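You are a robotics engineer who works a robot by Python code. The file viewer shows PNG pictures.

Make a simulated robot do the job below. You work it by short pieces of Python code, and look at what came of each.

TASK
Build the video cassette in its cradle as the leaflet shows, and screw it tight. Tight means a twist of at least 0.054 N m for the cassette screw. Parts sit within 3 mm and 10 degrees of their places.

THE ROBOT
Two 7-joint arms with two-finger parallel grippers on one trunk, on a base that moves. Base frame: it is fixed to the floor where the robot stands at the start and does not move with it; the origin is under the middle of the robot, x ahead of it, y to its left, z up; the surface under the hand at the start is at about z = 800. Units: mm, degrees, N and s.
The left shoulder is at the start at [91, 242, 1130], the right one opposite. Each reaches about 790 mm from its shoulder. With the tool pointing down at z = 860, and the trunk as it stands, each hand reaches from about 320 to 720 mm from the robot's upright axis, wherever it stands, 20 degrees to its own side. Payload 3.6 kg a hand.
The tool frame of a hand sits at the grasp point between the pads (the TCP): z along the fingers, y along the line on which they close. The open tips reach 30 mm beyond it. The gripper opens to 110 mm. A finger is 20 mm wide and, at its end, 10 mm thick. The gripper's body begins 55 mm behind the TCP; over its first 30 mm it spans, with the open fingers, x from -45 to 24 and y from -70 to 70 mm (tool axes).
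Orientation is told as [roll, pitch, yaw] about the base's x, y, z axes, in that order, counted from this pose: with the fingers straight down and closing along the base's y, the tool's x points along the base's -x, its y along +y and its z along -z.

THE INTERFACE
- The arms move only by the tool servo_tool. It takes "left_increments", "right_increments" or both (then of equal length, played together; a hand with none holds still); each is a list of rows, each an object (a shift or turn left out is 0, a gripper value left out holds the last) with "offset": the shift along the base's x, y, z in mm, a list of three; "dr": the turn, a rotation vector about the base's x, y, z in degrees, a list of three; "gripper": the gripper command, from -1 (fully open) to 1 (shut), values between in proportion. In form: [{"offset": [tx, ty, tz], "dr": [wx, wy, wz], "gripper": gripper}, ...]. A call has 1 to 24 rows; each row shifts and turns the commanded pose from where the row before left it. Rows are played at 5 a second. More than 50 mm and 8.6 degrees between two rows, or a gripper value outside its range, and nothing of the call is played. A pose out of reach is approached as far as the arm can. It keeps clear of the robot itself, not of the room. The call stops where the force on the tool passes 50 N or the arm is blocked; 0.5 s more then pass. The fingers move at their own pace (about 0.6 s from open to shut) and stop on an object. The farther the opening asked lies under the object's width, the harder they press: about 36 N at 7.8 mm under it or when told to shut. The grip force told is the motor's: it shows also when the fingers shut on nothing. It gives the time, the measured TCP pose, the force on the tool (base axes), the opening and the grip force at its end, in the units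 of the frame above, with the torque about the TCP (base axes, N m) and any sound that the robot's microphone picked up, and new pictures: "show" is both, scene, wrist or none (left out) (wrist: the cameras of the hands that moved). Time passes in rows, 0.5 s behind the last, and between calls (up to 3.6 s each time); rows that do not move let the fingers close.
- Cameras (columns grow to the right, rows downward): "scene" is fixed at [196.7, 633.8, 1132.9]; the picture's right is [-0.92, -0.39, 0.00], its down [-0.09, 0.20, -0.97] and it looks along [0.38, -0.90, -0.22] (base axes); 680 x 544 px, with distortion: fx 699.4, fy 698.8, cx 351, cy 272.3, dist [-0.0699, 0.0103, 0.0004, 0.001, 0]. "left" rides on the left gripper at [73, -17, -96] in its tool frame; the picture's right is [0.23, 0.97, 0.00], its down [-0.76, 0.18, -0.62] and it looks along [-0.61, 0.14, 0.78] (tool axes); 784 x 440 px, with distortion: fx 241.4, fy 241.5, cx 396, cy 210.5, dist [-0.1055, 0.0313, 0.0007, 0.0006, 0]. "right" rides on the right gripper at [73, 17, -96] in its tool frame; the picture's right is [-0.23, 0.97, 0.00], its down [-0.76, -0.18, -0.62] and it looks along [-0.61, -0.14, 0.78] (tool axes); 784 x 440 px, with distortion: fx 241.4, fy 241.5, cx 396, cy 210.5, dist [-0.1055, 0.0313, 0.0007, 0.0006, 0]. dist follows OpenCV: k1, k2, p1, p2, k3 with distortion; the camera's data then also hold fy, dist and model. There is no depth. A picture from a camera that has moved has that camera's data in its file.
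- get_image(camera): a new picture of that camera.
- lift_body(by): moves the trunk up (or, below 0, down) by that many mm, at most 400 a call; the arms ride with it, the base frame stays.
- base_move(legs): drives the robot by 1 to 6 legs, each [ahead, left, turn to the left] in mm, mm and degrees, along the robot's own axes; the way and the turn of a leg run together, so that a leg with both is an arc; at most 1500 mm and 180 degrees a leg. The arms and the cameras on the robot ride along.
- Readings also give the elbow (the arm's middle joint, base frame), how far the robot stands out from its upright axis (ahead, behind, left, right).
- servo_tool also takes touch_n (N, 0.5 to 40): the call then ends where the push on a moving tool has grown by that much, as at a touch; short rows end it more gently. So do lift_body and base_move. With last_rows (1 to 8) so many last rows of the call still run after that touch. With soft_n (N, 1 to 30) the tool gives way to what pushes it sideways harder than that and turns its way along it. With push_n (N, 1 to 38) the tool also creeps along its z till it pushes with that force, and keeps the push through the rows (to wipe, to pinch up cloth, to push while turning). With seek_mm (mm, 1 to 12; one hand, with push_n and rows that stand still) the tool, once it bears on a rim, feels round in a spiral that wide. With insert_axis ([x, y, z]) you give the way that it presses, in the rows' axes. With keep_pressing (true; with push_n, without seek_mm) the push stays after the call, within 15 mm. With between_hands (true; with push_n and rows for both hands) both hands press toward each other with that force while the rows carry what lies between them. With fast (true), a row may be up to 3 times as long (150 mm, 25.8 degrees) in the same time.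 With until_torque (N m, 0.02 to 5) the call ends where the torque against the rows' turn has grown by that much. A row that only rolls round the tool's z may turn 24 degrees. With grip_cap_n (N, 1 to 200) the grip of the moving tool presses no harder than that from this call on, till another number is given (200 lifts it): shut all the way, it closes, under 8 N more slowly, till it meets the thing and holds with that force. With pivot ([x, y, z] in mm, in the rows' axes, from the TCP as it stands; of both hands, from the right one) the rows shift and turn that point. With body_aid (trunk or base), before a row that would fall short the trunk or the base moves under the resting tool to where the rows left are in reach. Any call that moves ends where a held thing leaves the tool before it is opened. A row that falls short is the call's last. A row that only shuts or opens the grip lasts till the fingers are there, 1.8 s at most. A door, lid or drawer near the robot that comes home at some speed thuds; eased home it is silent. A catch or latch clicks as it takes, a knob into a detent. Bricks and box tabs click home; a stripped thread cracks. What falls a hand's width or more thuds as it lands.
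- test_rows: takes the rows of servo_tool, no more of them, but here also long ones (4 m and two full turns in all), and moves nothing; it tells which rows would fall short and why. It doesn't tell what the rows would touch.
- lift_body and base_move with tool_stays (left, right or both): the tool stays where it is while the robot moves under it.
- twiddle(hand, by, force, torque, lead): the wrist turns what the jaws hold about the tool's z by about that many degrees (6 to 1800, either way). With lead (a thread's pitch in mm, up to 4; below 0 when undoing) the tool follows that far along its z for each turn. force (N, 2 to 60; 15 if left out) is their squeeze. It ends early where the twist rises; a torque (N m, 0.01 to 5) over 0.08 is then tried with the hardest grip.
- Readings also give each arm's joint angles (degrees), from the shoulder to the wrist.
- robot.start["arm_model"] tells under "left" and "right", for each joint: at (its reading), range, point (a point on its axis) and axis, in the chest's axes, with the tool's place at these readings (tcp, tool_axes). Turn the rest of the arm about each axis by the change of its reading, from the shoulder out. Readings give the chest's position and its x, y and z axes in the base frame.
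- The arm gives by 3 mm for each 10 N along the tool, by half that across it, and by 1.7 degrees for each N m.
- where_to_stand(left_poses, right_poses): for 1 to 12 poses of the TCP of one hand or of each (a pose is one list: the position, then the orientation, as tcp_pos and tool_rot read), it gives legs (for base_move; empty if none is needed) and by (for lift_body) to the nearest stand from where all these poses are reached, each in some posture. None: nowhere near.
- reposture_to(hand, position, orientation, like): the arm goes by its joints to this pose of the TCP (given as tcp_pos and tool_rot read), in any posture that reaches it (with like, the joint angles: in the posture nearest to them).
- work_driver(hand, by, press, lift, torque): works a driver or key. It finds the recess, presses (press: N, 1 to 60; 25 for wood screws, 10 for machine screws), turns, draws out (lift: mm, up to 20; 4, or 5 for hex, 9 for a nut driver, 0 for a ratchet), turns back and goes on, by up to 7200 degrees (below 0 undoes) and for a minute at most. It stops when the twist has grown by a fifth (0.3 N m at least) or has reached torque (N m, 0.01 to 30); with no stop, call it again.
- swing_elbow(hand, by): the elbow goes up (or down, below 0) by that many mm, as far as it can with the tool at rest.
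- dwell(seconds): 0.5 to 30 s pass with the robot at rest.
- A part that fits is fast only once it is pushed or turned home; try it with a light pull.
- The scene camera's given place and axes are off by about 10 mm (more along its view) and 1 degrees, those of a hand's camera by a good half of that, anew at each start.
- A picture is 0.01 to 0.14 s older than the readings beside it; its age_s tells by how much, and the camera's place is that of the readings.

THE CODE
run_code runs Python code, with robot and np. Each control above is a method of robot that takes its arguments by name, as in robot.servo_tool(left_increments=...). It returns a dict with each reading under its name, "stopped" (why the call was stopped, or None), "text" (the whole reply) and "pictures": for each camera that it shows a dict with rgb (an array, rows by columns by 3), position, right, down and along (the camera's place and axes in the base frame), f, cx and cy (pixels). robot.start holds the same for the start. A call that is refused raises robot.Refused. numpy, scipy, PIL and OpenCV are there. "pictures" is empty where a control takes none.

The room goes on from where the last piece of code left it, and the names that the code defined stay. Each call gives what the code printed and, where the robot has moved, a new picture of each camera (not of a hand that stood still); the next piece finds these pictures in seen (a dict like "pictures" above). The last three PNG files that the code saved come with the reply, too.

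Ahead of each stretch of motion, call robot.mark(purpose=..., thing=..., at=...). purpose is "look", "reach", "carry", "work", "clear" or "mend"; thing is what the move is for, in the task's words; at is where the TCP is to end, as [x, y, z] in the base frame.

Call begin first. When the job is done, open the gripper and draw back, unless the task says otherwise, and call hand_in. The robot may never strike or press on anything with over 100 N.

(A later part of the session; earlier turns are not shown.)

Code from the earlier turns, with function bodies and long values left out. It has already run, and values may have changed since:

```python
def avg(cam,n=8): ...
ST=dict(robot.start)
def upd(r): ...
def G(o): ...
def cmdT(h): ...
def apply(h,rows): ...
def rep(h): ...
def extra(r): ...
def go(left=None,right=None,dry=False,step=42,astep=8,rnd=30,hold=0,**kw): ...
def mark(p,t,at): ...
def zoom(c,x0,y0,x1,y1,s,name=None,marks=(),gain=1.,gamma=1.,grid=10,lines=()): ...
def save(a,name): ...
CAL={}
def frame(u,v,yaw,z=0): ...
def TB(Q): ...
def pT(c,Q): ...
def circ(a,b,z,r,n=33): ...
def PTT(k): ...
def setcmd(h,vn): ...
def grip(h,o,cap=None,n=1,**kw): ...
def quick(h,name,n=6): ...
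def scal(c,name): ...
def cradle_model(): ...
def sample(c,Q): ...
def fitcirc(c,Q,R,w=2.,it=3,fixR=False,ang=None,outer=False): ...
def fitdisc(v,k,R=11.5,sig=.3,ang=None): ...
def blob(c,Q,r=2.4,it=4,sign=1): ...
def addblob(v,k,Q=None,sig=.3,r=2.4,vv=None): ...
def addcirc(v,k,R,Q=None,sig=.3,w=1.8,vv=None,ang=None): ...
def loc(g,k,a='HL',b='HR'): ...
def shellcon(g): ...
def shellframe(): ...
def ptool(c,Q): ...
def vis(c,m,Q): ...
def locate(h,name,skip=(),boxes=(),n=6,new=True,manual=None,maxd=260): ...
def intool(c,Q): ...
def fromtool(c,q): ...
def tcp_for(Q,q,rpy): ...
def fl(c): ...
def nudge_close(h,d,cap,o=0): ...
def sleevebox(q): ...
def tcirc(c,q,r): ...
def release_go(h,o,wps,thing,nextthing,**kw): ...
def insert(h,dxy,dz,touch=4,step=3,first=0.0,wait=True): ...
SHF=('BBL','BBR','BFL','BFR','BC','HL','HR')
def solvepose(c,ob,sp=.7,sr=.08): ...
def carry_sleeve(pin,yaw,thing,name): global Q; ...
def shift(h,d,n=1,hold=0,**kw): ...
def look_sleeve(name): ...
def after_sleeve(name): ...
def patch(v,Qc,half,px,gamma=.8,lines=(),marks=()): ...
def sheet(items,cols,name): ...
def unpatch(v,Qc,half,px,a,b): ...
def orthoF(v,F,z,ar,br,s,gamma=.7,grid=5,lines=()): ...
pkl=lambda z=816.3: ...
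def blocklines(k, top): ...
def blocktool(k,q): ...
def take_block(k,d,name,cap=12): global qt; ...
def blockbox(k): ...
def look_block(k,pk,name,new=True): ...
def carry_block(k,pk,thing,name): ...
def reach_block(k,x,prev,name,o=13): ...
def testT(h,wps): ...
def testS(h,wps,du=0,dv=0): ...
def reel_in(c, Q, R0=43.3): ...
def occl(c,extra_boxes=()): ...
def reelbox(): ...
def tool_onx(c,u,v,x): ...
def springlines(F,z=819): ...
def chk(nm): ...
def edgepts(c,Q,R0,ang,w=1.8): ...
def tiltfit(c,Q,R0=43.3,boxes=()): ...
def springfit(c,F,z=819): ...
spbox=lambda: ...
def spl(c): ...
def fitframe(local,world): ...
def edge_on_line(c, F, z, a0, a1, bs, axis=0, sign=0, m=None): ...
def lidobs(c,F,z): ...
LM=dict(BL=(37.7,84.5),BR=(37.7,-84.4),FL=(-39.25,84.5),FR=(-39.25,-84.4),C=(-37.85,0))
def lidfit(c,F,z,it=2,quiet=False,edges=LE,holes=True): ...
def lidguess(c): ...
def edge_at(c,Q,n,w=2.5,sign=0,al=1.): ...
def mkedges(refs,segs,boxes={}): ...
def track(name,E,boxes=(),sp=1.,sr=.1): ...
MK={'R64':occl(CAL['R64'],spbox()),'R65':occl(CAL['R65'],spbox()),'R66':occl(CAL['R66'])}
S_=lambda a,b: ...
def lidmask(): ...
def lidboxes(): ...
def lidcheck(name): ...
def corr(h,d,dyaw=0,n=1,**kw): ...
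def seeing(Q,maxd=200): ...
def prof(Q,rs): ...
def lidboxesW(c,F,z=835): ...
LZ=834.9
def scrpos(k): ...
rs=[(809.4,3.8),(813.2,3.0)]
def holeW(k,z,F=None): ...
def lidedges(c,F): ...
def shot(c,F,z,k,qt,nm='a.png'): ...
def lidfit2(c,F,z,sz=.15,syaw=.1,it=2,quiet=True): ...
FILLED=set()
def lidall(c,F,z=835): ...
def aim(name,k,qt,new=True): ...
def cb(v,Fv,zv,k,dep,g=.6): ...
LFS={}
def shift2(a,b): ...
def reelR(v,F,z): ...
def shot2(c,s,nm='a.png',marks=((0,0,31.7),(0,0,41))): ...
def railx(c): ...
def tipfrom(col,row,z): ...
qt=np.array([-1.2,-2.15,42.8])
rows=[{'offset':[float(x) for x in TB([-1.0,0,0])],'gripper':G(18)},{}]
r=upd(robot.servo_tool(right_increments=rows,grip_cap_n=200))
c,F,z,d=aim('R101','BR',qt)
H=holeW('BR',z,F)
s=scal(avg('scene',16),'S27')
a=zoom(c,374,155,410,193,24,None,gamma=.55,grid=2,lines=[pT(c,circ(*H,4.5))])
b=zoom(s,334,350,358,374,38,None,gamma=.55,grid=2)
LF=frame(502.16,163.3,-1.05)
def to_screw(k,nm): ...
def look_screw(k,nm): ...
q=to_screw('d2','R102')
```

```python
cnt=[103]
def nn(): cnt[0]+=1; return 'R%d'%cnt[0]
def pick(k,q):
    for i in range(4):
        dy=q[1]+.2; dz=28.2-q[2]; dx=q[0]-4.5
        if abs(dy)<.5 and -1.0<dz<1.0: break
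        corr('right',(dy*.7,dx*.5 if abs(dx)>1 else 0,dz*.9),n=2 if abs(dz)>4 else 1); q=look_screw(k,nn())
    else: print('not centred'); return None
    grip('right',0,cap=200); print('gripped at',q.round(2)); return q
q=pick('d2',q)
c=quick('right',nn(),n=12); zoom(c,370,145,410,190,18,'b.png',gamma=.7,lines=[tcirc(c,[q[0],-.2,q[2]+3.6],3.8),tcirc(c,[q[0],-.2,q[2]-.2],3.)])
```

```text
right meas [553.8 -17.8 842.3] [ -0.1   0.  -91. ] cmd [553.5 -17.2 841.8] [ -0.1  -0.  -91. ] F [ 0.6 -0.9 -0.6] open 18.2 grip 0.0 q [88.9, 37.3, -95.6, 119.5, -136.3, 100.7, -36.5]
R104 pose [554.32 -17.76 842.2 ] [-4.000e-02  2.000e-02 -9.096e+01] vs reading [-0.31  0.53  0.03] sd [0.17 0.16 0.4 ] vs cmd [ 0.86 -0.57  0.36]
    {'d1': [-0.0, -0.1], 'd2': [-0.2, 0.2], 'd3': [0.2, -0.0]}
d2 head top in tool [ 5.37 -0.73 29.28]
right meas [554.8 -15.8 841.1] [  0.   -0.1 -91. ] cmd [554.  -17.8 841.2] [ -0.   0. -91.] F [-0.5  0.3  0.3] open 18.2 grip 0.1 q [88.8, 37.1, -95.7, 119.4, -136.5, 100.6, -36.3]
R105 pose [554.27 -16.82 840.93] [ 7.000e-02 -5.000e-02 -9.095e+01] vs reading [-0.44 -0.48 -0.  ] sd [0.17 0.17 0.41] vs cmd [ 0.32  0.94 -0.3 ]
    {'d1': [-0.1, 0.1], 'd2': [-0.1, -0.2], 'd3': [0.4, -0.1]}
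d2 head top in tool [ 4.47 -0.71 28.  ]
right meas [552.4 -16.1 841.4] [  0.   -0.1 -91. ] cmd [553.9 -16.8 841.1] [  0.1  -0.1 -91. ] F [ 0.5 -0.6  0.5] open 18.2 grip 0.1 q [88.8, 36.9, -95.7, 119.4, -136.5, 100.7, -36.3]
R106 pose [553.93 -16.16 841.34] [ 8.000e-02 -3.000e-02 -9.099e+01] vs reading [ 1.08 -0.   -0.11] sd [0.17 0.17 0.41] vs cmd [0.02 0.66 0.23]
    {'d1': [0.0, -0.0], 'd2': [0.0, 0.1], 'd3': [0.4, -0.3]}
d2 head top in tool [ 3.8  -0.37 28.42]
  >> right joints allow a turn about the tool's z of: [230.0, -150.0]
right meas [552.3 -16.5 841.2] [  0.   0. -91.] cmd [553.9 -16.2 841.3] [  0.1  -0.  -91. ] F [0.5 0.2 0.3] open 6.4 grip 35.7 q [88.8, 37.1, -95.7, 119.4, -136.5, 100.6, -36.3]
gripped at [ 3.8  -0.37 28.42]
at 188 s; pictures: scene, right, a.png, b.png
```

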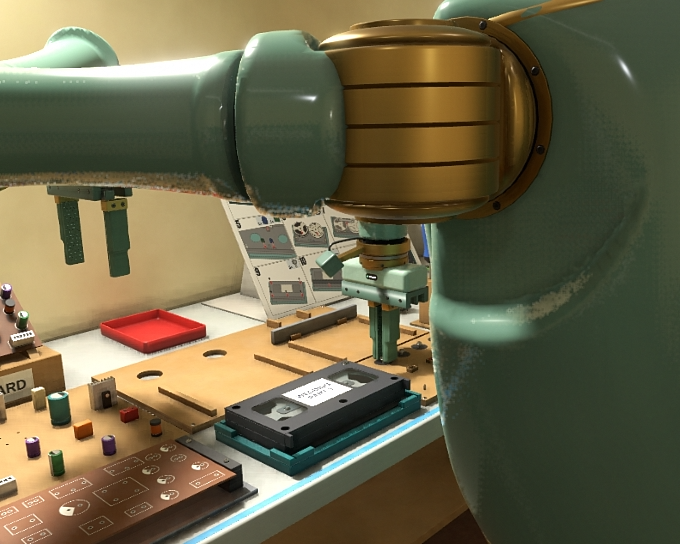

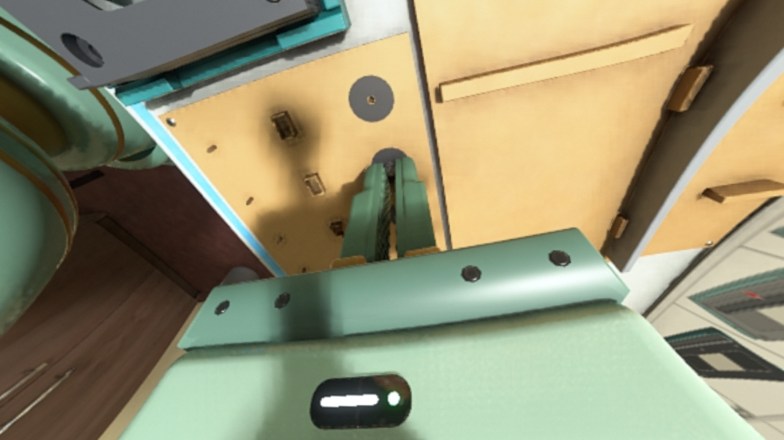

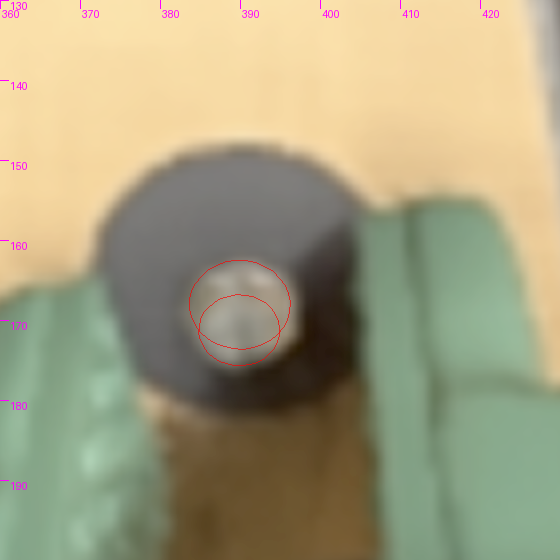

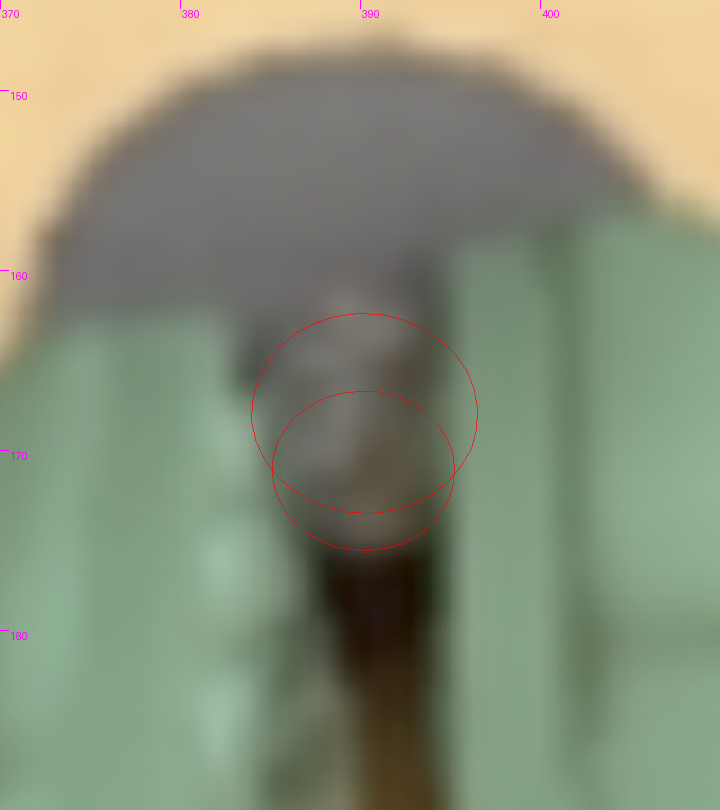

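```python
def to_hole(k,q,nm):
    qt=np.array([q[0],-.25,q[2]+13.9])
    P=tcp_for(holeW(k,840),qt,(0,0,-91)); mark('carry','screw',(P[0],P[1],868)); p0=cmdT('right')[0]
    go(right=[((p0[0],p0[1],p0[2]+5),None,None)],step=8)
    go(right=[((p0[0],p0[1],890),None,None),((P[0],P[1],890),(0,0,-91),None),(P,(0,0,-91),None)],step=30,rnd=14)
    c,F,z,d=aim(nm,k,qt); s=scal(avg('scene',20),'S'+nm)
    a=zoom(c,376,146,408,184,24,None,gamma=.6,grid=2,lines=[tcirc(c,qt,1.5),(pT(c,circ(*holeW(k,z,F),4.5)),(0,255,0,150))]); u,v=pT(s,fromtool(c,qt))[0]
    b=zoom(s,u-12,v-14,u+12,v+10,38,None,gamma=.7,grid=2,marks=pT(s,[fromtool(c,qt),holeW(k,z,F)]))
    save(np.hstack([a[:900],b[:900]]),'a.png'); return qt,c,F,z,d
qt,c,F,z,d=to_hole('FL',q,nn())
```

```text
>> right joints allow a turn about the tool's z of: [230.0, -150.0]
right meas [552.3 -15.1 845. ] [ -0.1  -0.1 -91. ] cmd [553.9 -16.2 846.3] [  0.1  -0.  -91. ] F [ 0.1 -0.1 -0.9] open 6.4 grip 36.0 q [89.3, 37.0, -95.4, 119.7, -136.0, 101.2, -36.3]
  >> right joints allow a turn about the tool's z of: [200.0, -170.0]
right meas [465.2 242.4 882.9] [  0.   0. -91.] cmd [464.6 244.7 882.3] [  0.   0. -91.] F [0.3 0.2 1. ] open 6.4 grip 36.0 q [90.4, -11.8, -92.5, 96.7, -136.9, 111.1, -16.4]
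R108 pose [465.1  242.09 882.4 ] [ 4.000e-02 -1.000e-02 -9.099e+01] vs reading [ 0.02  0.21 -0.41] [0.02 0.01 0.01] n 14 res 0.2
lid [502.04 163.05  -1.01 834.77] n 27 res 0.11
    FL tip to hole [-0.65  2.34] tip over lid top 5.31
at 191 s; pictures: scene, right, a.png
```

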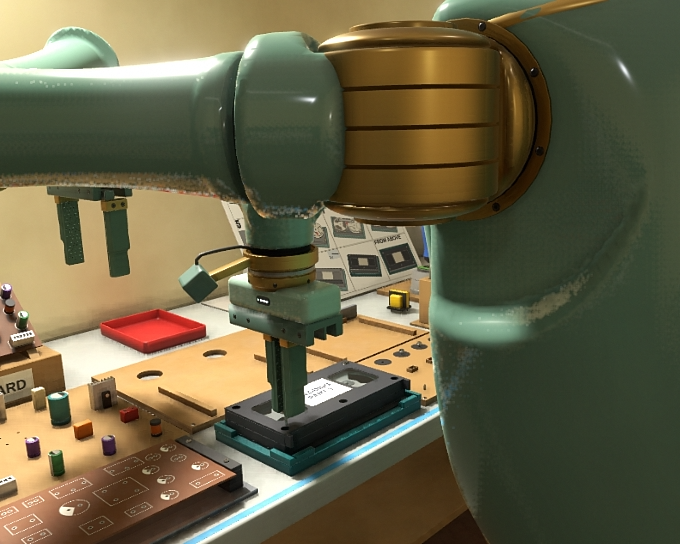

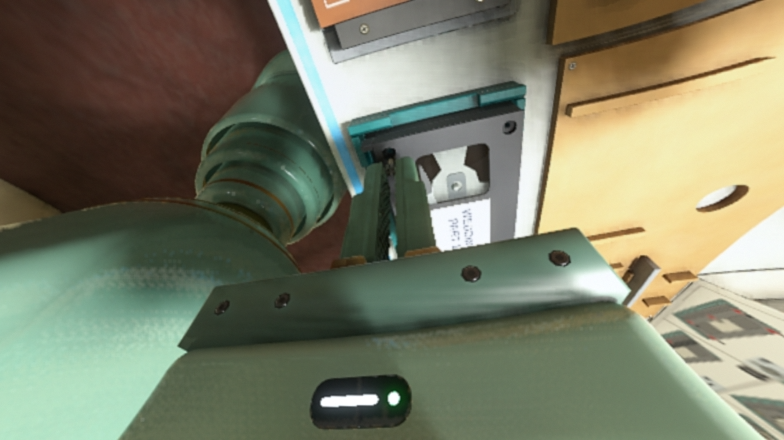

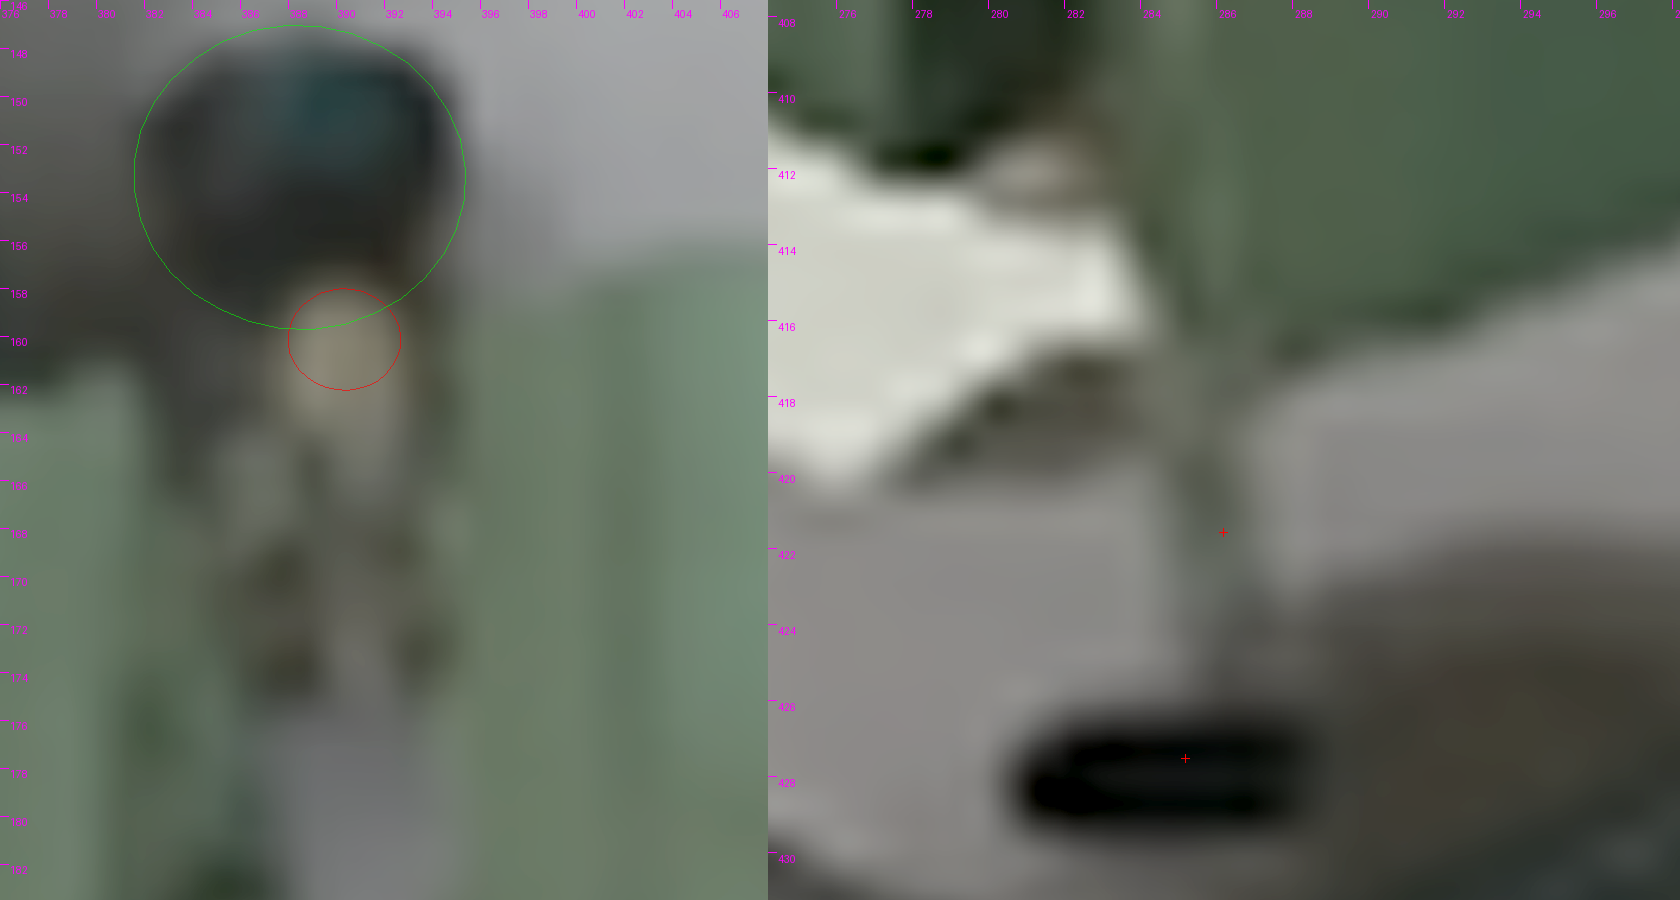

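```python
qt=np.array([3.75,-.2,43.1])
def reelL(v,F,z): return orthoF(CAL[v],F,z-6.7,(-19,20),(41,72),10,gamma=1,grid=1000).mean(2)
LFS['R79']=lidfit2(CAL['R79'],LF,LZ,sz=.2); refL=reelL('R79',*LFS['R79'])
def reelshift(v,F,z):
    s_,cc=shift2(refL,reelL(v,F,z)); print('left reel vs lid, change since R79 (u,v)',(-s_[::-1]/10).round(2),round(cc,3)); return -s_[::-1]/10
reelshift('R108',F,z)
print(pT(c,[holeW('FL',z-dd,F) for dd in(0,3.5,5,5.9)]).round(2))
a,b=LM['FL']; a2,b2=LM['BL']
save(np.hstack([orthoF(c,F,z-5.9,(a-6,a+6),(b-6,b+6),40,gamma=.5,grid=1,lines=[circ(a,b,0,1.7)]),orthoF(c,F,z,(a-6,a+6),(b-6,b+6),40,gamma=.5,grid=1,lines=[circ(a,b,0,4.5)]),orthoF(c,F,z,(a2-6,a2+6),(b2-6,b2+6),40,gamma=.5,grid=1,lines=[circ(a2,b2,0,4.5)])]),'a.png')
```

```text
left reel vs lid, change since R79 (u,v) [ 0.67 -0.51] 0.961
[[388.49 153.5 ]
 [388.57 151.17]
 [388.6  150.19]
 [388.62 149.62]]
at 191 s; pictures: a.png
```

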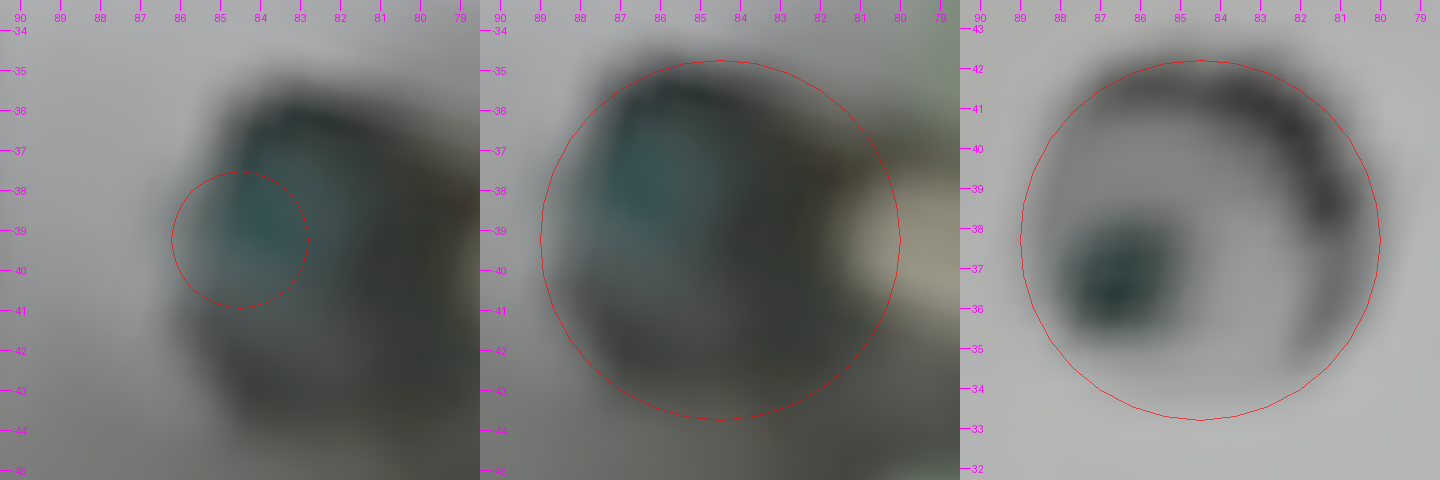

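```python
c,F,z,d=aim('R108','FL',qt,new=False); refL2=reelL('R108',F,z); o0=np.array([.95,-.5])
def boss_err(v,k,d,F,z,o0,lever=1.3):
    s_,cc=shift2(refL2,reelL(v,F,z)); o=o0+(-s_[::-1]/10)*[lever,1]; print('   boss vs lid hole',o.round(2),'tip to boss',(d[:2]+o).round(2),round(cc,3)); return o
e=d[:2]+[.25,-.1]
corr('right',(e[0]*.85,e[1]*.85,d[2]-1.8),n=2,touch_n=2)
v=nn(); c,F,z,d=aim(v,'FL',qt); o=boss_err(v,'FL',d,F,z,o0)
```

```text
R108 pose [465.1  242.08 882.4 ] [ 4.000e-02 -1.000e-02 -9.099e+01] vs reading [ 0.02  0.21 -0.41] [0.02 0.01 0.01] n 14 res 0.19
lid [502.05 163.03  -1.01 834.77] n 27 res 0.11
    FL tip to hole [-0.7   2.38] tip over lid top 4.53
right meas [462.7 244.9 876.3] [  0.   -0.1 -91. ] cmd [464.7 244.  876.1] [  0.  -0. -91.] F [ 0.2 -0.8  0.1] open 6.4 grip 35.9 q [89.6, -12.3, -93.1, 95.9, -137.2, 110.5, -16.2]
R109 pose [463.84 245.32 876.28] [ 1.000e-02 -3.000e-02 -9.101e+01] vs reading [ 0.7   0.3  -0.21] [ 0.02 -0.    0.03] n 13 res 0.12
lid [501.84 163.48  -1.04 834.76] n 25 res 0.1
    FL tip to hole [ 0.42 -0.37] tip over lid top -1.59
   boss vs lid hole [ 0.85 -0.64] tip to boss [ 1.26 -1.01] 0.992
at 192 s; pictures: scene, right
```

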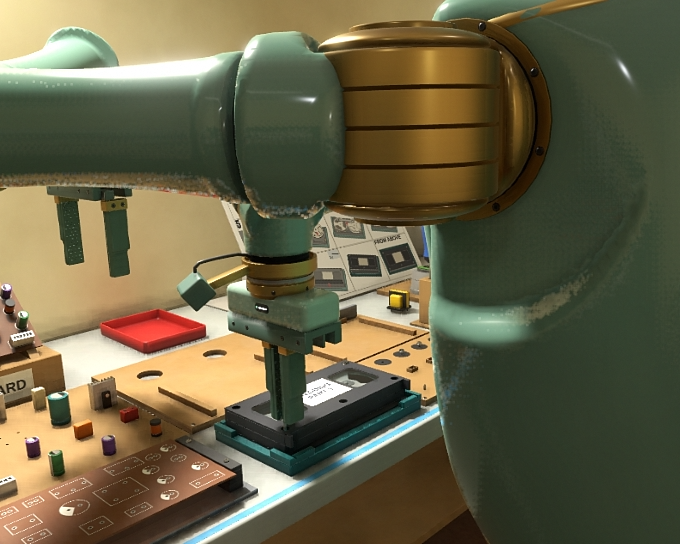

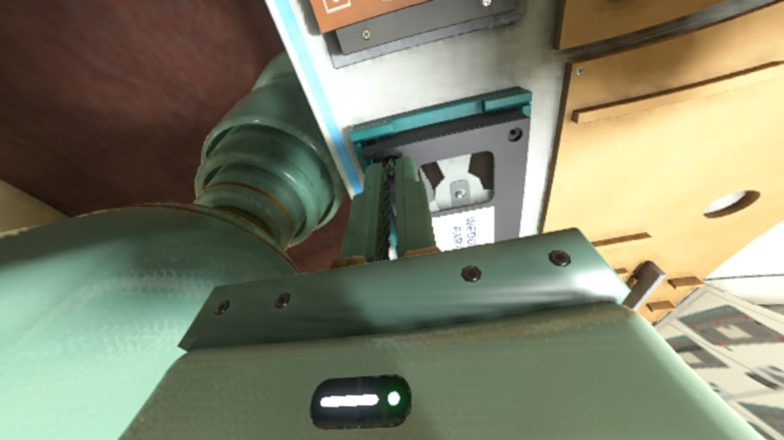

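```python
rows=[{'offset':[float(x) for x in TB([.45,-.4,-1.0])]},{'offset':[0,0,-1.1]},{'offset':[0,0,-1.1]}]
r=upd(robot.servo_tool(right_increments=rows,touch_n=2)); extra(r); rep('right')
v=nn(); c,F,z,d=aim(v,'FL',qt); o=boss_err(v,'FL',d,F,z,o0)
```

```text
>> right joints allow a turn about the tool's z of: [200.0, -170.0]
right meas [461.3 244.2 872.4] [  0.   -0.1 -91. ] cmd [463.8 245.3 876.3] [  0.  -0. -91.] F [-0.2 -0.1 -0.8] open 6.4 grip 35.5 q [89.4, -12.3, -93.4, 95.9, -137.4, 110.2, -16.1]
R110 pose [463.75 244.63 873.26] [ 4.000e-02 -2.000e-02 -9.098e+01] vs reading [ 1.66  0.5  -0.  ] [-0.01 -0.05  0.03] n 15 res 0.19
lid [501.92 163.02  -0.97 834.73] n 25 res 0.11
    FL tip to hole [ 0.46 -0.2 ] tip over lid top -4.57
   boss vs lid hole [ 0.87 -0.57] tip to boss [ 1.33 -0.77] 0.991
at 193 s; pictures: scene
```

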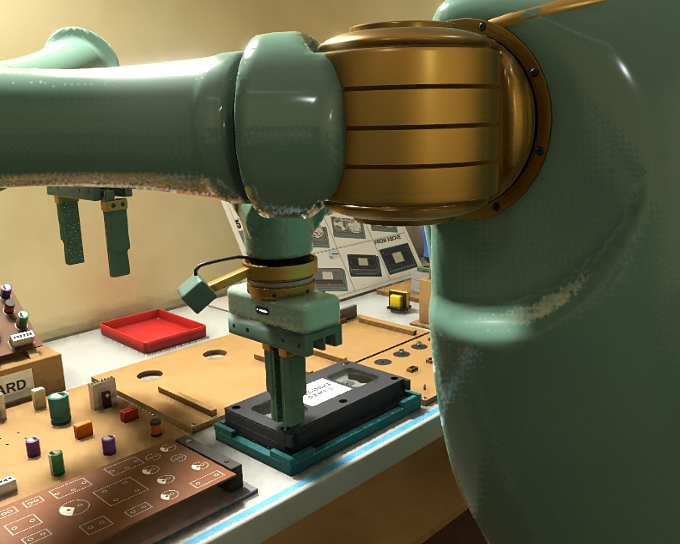

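```python
corr('right',(1.15,-0.65,-0.3),n=2)
v=nn(); c,F,z,d=aim(v,'FL',qt); o=boss_err(v,'FL',d,F,z,o0)
```

```text
right meas [465.3 244.9 873.4] [ -0.1   0.  -90.9] cmd [464.9 244.  873. ] [  0.  -0. -91.] F [-0.9  0.6  0.3] open 6.4 grip 35.9 q [89.4, -12.1, -93.3, 95.6, -137.2, 110.0, -16.5]
R111 pose [466.07 244.57 873.38] [-6.000e-02 -2.000e-02 -9.095e+01] vs reading [ 0.66 -0.11  0.18] [-0.03 -0.03 -0.01] n 14 res 0.1
lid [502.32 163.15  -1.09 834.85] n 25 res 0.08
    FL tip to hole [-1.2   0.07] tip over lid top -4.57
   boss vs lid hole [ 0.53 -0.53] tip to boss [-0.67 -0.46] 0.987
at 194 s; pictures: scene
```

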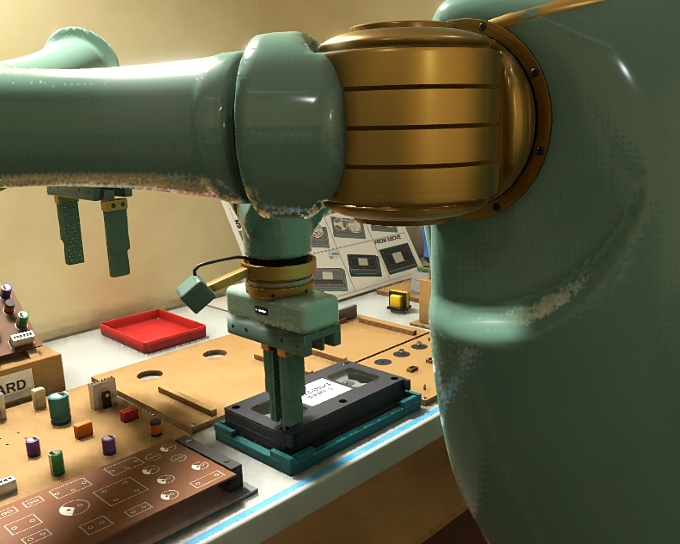

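```python
mark('work','screw',(465.4,244.1,868))
r=shift('right',(-0.45,-0.35,0),n=1,hold=4,push_n=2); extra(r)
v=nn(); c,F,z,d=aim(v,'FL',qt); o=boss_err(v,'FL',d,F,z,o0)
```

```text
right meas [464.8 245.6 870.1] [ -0.1  -0.2 -91. ] cmd [465.6 244.2 873.4] [ -0.1  -0.  -91. ] F [-1.1  0.6  1.2] open 6.4 grip 36.1 q [89.1, -12.1, -93.7, 95.5, -137.4, 109.7, -16.3]
  >> right joints allow a turn about the tool's z of: [200.0, -170.0]
R112 pose [465.09 244.78 870.49] [-1.200e-01 -9.000e-02 -9.095e+01] vs reading [ 0.65  0.21 -0.15] [0.04 0.   0.04] n 13 res 0.16
lid [502.36 162.98  -1.09 834.8 ] n 24 res 0.07
    FL tip to hole [-0.14 -0.25] tip over lid top -7.42
   boss vs lid hole [-0.01 -0.51] tip to boss [-0.16 -0.77] 0.992
at 195 s; pictures: scene, right
```

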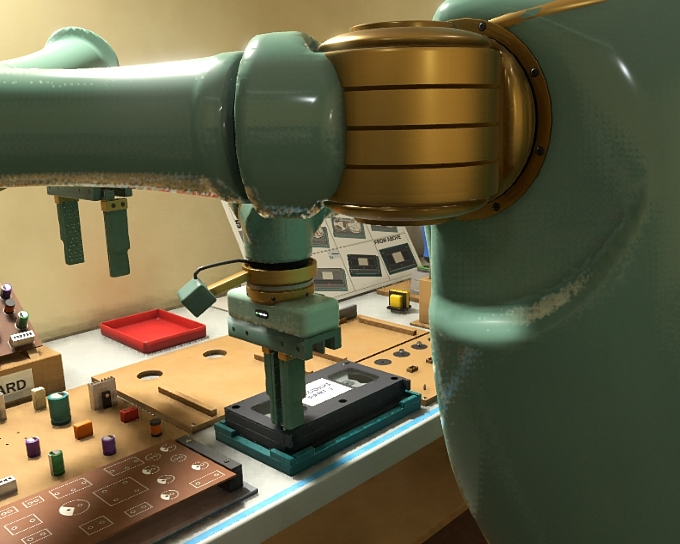

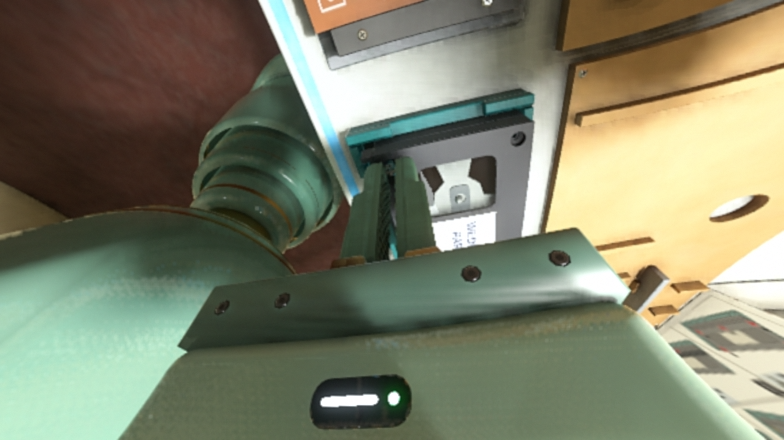

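```python
r=shift('right',(-0.1,-0.3,0),n=1,hold=4,push_n=3); extra(r)
v=nn(); c,F,z,d=aim(v,'FL',qt); o=boss_err(v,'FL',d,F,z,o0)
```

```text
right meas [464.4 244.8 866.3] [  0.   -0.1 -91. ] cmd [465.  244.5 870.5] [ -0.1  -0.1 -90.9] F [-0.2  0.5  4.4] open 6.4 grip 36.0 q [88.7, -12.0, -94.0, 95.7, -137.7, 109.4, -16.0]
  >> right joints allow a turn about the tool's z of: [200.0, -170.0]
R113 pose [465.13 244.25 866.72] [ 3.000e-02 -0.000e+00 -9.098e+01] vs reading [ 0.58  0.02 -0.15] [-0.01 -0.01  0.01] n 13 res 0.2
lid [502.51 163.27  -1.1  834.87] n 23 res 0.08
    FL tip to hole [-0.14  0.51] tip over lid top -11.25
   boss vs lid hole [ 0.39 -0.46] tip to boss [0.25 0.06] 0.992
at 196 s; pictures: scene, right
```

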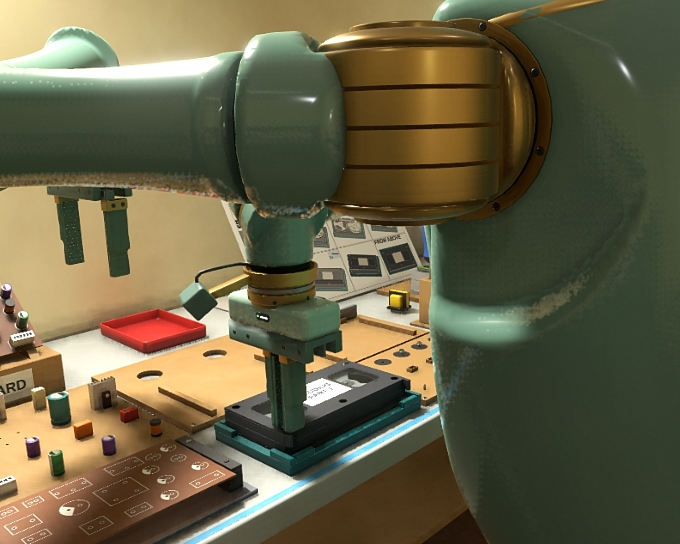

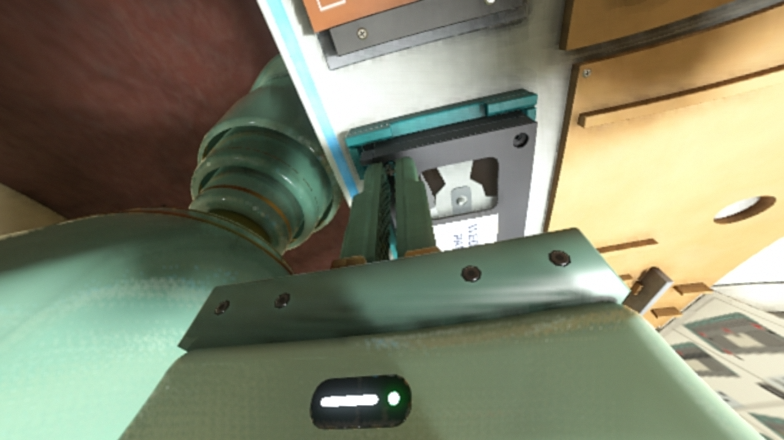

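```python
def let_go(k):
    p=cmdT('right')[0]; mark('clear','screw',(p[0],p[1],882))
    rows=[{'offset':[0,0,1.0],'gripper':G(18)}]
    r=upd(robot.servo_tool(right_increments=rows)); apply('right',rows); rep('right')
    FILLED.add(k); c,F,z,d=aim(nn(),k,qt); H=holeW(k,z,F)
    s=scal(avg('scene',12),'S27'); u,v=pT(s,H)[0]
    a=zoom(c,374,148,410,186,16,None,gamma=.55,grid=2,lines=[pT(c,circ(*H,4.5))]); b=zoom(s,u-12,v-14,u+12,v+10,26,None,gamma=.55,grid=2)
    save(np.hstack([a[:600],b[:600]]),'b.png'); return F
LF=let_go('FL')
q=to_screw('d3',nn())
```

```text
right meas [464.3 244.2 866.3] [  0.   -0.1 -91. ] cmd [465.1 244.2 867.7] [  0.  -0. -91.] F [0.1 0.9 1.9] open 18.6 grip 0.1 q [88.7, -11.9, -94.0, 95.9, -137.7, 109.4, -15.9]
R114 pose [464.93 243.81 866.78] [ 3.000e-02  2.000e-02 -9.099e+01] vs reading [ 0.5   0.13 -0.13] [ 0.01 -0.01  0.  ] n 12 res 0.21
lid [502.05 163.52  -1.09 834.83] n 21 res 0.07
    FL tip to hole [-0.4   1.18] tip over lid top -11.14
  >> right joints allow a turn about the tool's z of: [230.0, -150.0]
right meas [552.8 -53.3 848.8] [ -0.1  -0.1 -91. ] cmd [553.2 -56.5 849. ] [  0.   0. -91.] F [-0.1  0.6  0.4] open 18.7 grip 0.1 q [91.5, 44.5, -97.5, 122.7, -133.8, 98.3, -39.3]
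R115 pose [552.39 -55.22 849.06] [-6.000e-02 -1.000e-02 -9.096e+01] vs reading [-0.36 -0.34  0.51] sd [0.16 0.14 0.36] vs cmd [-0.79  1.26  0.06]
    {'d1': [-0.1, -0.5], 'd2': [-0.1, 0.3], 'd3': [0.2, -0.0], 'd4': [0.2, 0.2]}
d3 head top in tool [ 2.76  0.58 36.14]
at 200 s; pictures: scene, right, b.png, a.png
```

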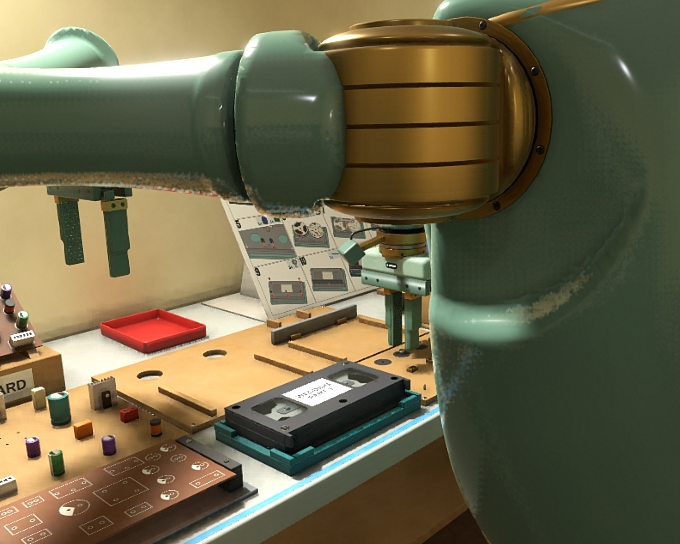

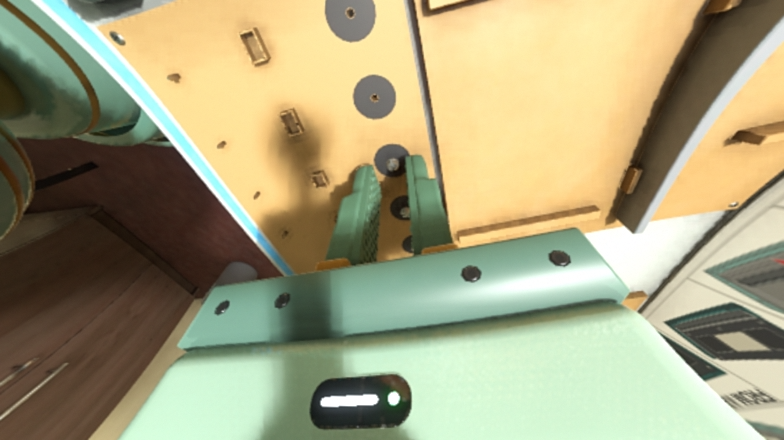

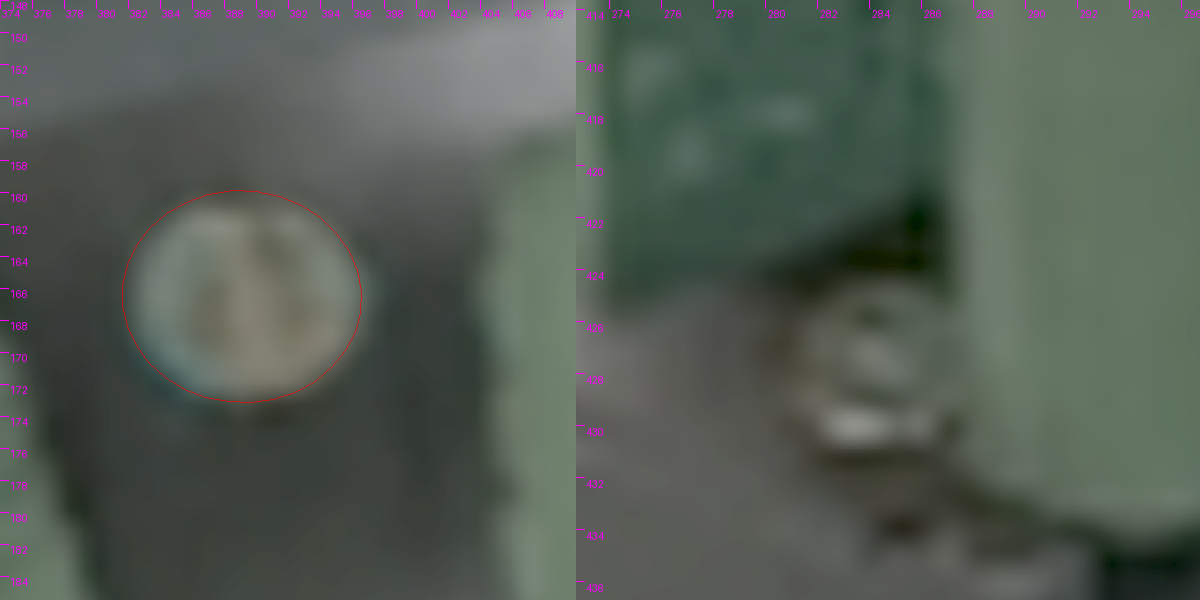

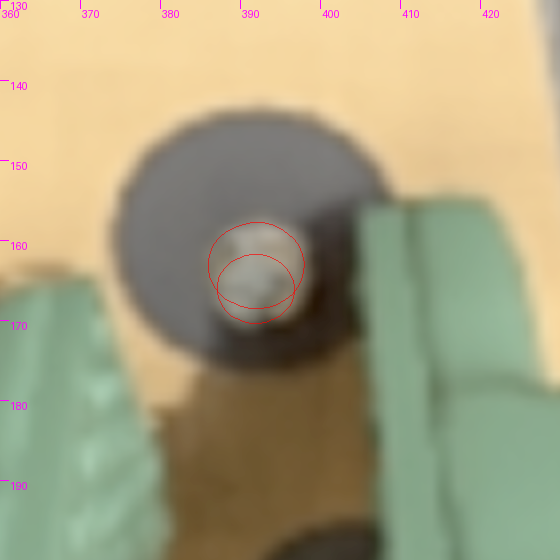

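```python
def pick(k,q):
    for i in range(4):
        dy=q[1]+.2; dz=28.2-q[2]; dx=q[0]-4.0
        if abs(dy)<.62 and -1.15<dz<1.1: break
        corr('right',(dy*.6,dx*.5 if abs(dx)>1 else 0,dz*.95),n=2 if abs(dz)>4 else 1); q=look_screw(k,nn())
    else: print('not centred'); return None
    r=grip('right',0); print('gripped at',q.round(2))
    return q if 5.8<ST['right_opening']<7.2 else None
def to_hole(k,q,nm):
    qt=np.array([q[0],-.25,q[2]+14.6])
    P=tcp_for(holeW(k,839.5),qt,(0,0,-91)); mark('carry','screw',(P[0],P[1],868)); p0=cmdT('right')[0]
    go(right=[((p0[0],p0[1],p0[2]+7),None,None)],step=8)
    go(right=[((p0[0],p0[1],890),None,None),((P[0],P[1],890),(0,0,-91),None),(P,(0,0,-91),None)],step=30,rnd=14)
    c,F,z,d=aim(nm,k,qt); s=scal(avg('scene',20),'S'+nm)
    a=zoom(c,376,146,408,184,24,None,gamma=.6,grid=2,lines=[tcirc(c,qt,1.5),(pT(c,circ(*holeW(k,z,F),4.5)),(0,255,0,150))]); u,v=pT(s,fromtool(c,qt))[0]
    b=zoom(s,u-12,v-14,u+12,v+10,38,None,gamma=.7,grid=2,marks=pT(s,[fromtool(c,qt),holeW(k,z,F)]))
    save(np.hstack([a[:900],b[:900]]),'a.png'); return qt,c,F,z,d
q=pick('d3',q)
if q is not None: v=nn(); qt,c,F,z,d=to_hole('BL',q,v); print(qt,ptool(c,[qt,qt+[1.45,.35,0]]).round(1))
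```

```text
right meas [554.  -56.7 842.1] [  0.    0.1 -91. ] cmd [552.9 -55.8 841.5] [ -0.1  -0.  -91. ] F [-0.4  0.4  0.6] open 18.7 grip 0.0 q [90.6, 44.4, -97.9, 122.0, -134.5, 97.4, -39.3]
R116 pose [553.79 -56.08 841.93] [ 1.0e-02  8.0e-02 -9.1e+01] vs reading [0.68 0.75 0.11] sd [0.15 0.13 0.34] vs cmd [ 0.93 -0.24  0.41]
    {'d1': [0.2, -0.3], 'd2': [-0.2, 0.0], 'd3': [0.3, 0.3], 'd4': [0.3, -0.2]}
d3 head top in tool [ 3.55 -0.88 29.01]
right meas [553.3 -56.  840.1] [  0.1   0.1 -91.1] cmd [553.4 -56.1 841.2] [  0.    0.1 -91. ] F [0.  0.3 0.5] open 18.7 grip 0.0 q [90.6, 44.4, -97.9, 122.2, -134.6, 97.4, -39.1]
R117 pose [552.81 -56.11 840.67] [ 0.000e+00  8.000e-02 -9.102e+01] vs reading [-0.08  0.88  0.64] sd [0.15 0.14 0.36] vs cmd [-0.58 -0.03 -0.48]
    {'d1': [-0.2, -0.6], 'd2': [-0.2, 0.0], 'd3': [0.5, 0.6], 'd4': [0.4, 0.2]}
d3 head top in tool [ 3.59  0.11 27.76]
  >> right joints allow a turn about the tool's z of: [230.0, -150.0]
right meas [552.9 -56.1 839.9] [  0.1   0.1 -91.1] cmd [552.8 -56.1 840.7] [  0.    0.1 -91. ] F [-1.2 -0.6 -0.4] open 6.3 grip 35.4 q [90.5, 44.4, -97.9, 122.2, -134.6, 97.4, -39.1]
gripped at [ 3.59  0.11 27.76]
  >> right joints allow a turn about the tool's z of: [230.0, -150.0]
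right meas [553.  -56.1 847. ] [  0.1   0.1 -91.1] cmd [552.8 -56.1 847.7] [  0.    0.1 -91. ] F [ 0.4 -0.7  0. ] open 6.3 grip 36.1 q [91.3, 44.7, -97.6, 122.7, -134.0, 98.1, -39.4]
  >> right joints allow a turn about the tool's z of: [220.0, -150.0]
right meas [541.7 244.  880.5] [  0.    0.1 -91.1] cmd [541.5 243.7 881.9] [  0.   0. -91.] F [-0.4 -0.3  0.4] open 6.3 grip 36.1 q [92.9, -10.6, -92.8, 83.2, -131.8, 106.4, -28.5]
R118 pose [541.86 243.13 880.36] [-2.000e-02  8.000e-02 -9.102e+01] vs reading [ 0.34 -0.27  0.09] [-0.01 -0.    0.02] n 9 res 0.1
lid [502.05 163.52  -1.09 834.9 ] n 0 res 0.0
    BL tip to hole [-0.31  0.5 ] tip over lid top 3.1
[ 3.59162336 -0.25       42.35838122] [[390.4 160.4]
 [390.4 158.3]]
at 205 s; pictures: scene, right, a.png
```

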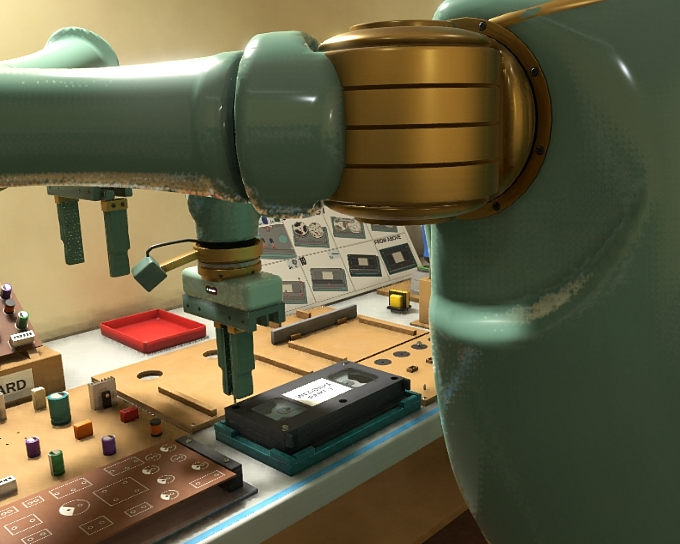

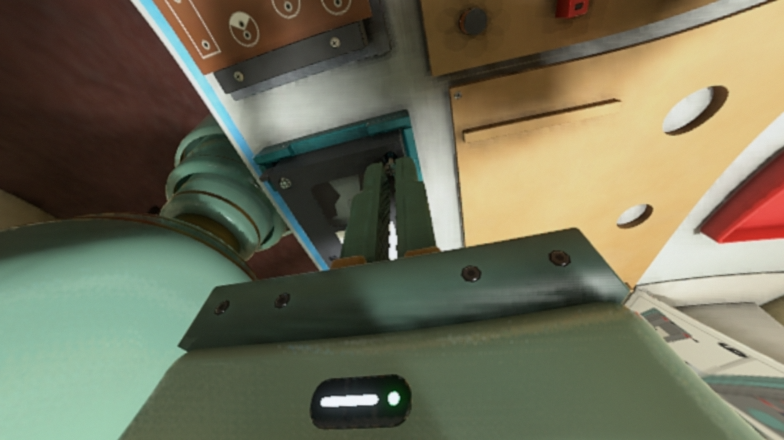

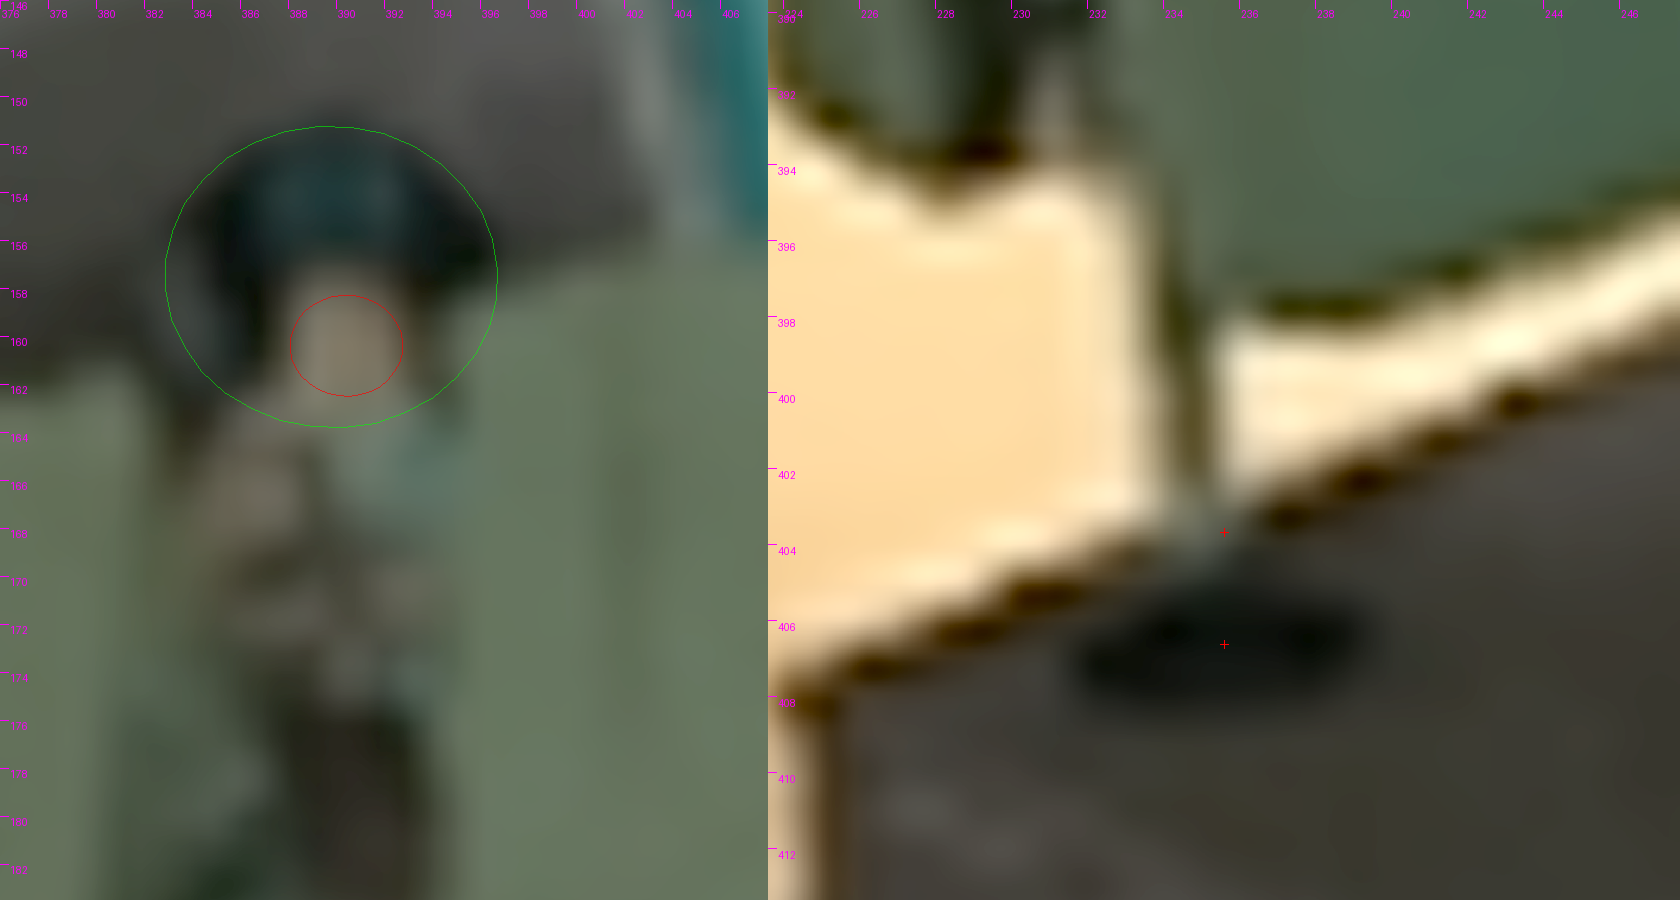

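```python
MK['R118']=occl(CAL['R118'])
save(orthoF('R118',frame(0,0,0),805.9,(420,720),(180,320),4,gamma=.7,grid=10),'a.png')
segs=[((450,268.2,816.5),(460,268,816.5),3,.3),((440,268.4,816.5),(456,268.1,816.5),3,.3),((538,266.6,816.5),(552,266.4,816.5),4,.3),((470,267.8,810),(525,266.9,810),6,.3),
      ((600,243,805.9),(690,241.5,805.9),6,.4),((590,262,805.9),(588.5,190,805.9),6,.4)]
E2=mkedges(['R118'],segs); print(len(E2),[ (e[0].round(1).tolist()) for e in E2])
```

```text
21 [[440.0, 266.8, 816.5], [448.0, 270.0, 816.5], [552.0, 264.6, 816.5], [470.0, 269.6, 810.0], [481.0, 269.3, 810.0], [492.0, 269.1, 810.0], [503.0, 268.9, 810.0], [514.0, 268.8, 810.0], [525.0, 268.6, 810.0], [600.0, 241.7, 805.9], [618.0, 241.5, 805.9], [636.0, 241.2, 805.9], [654.0, 240.7, 805.9], [672.0, 240.5, 805.9], [690.0, 240.2, 805.9], [589.0, 262.0, 805.9], [588.9, 247.6, 805.9], [588.5, 233.2, 805.9], [588.1, 218.8, 805.9], [587.8, 204.4, 805.9], [587.6, 190.0, 805.9]]
at 205 s; pictures: a.png
```

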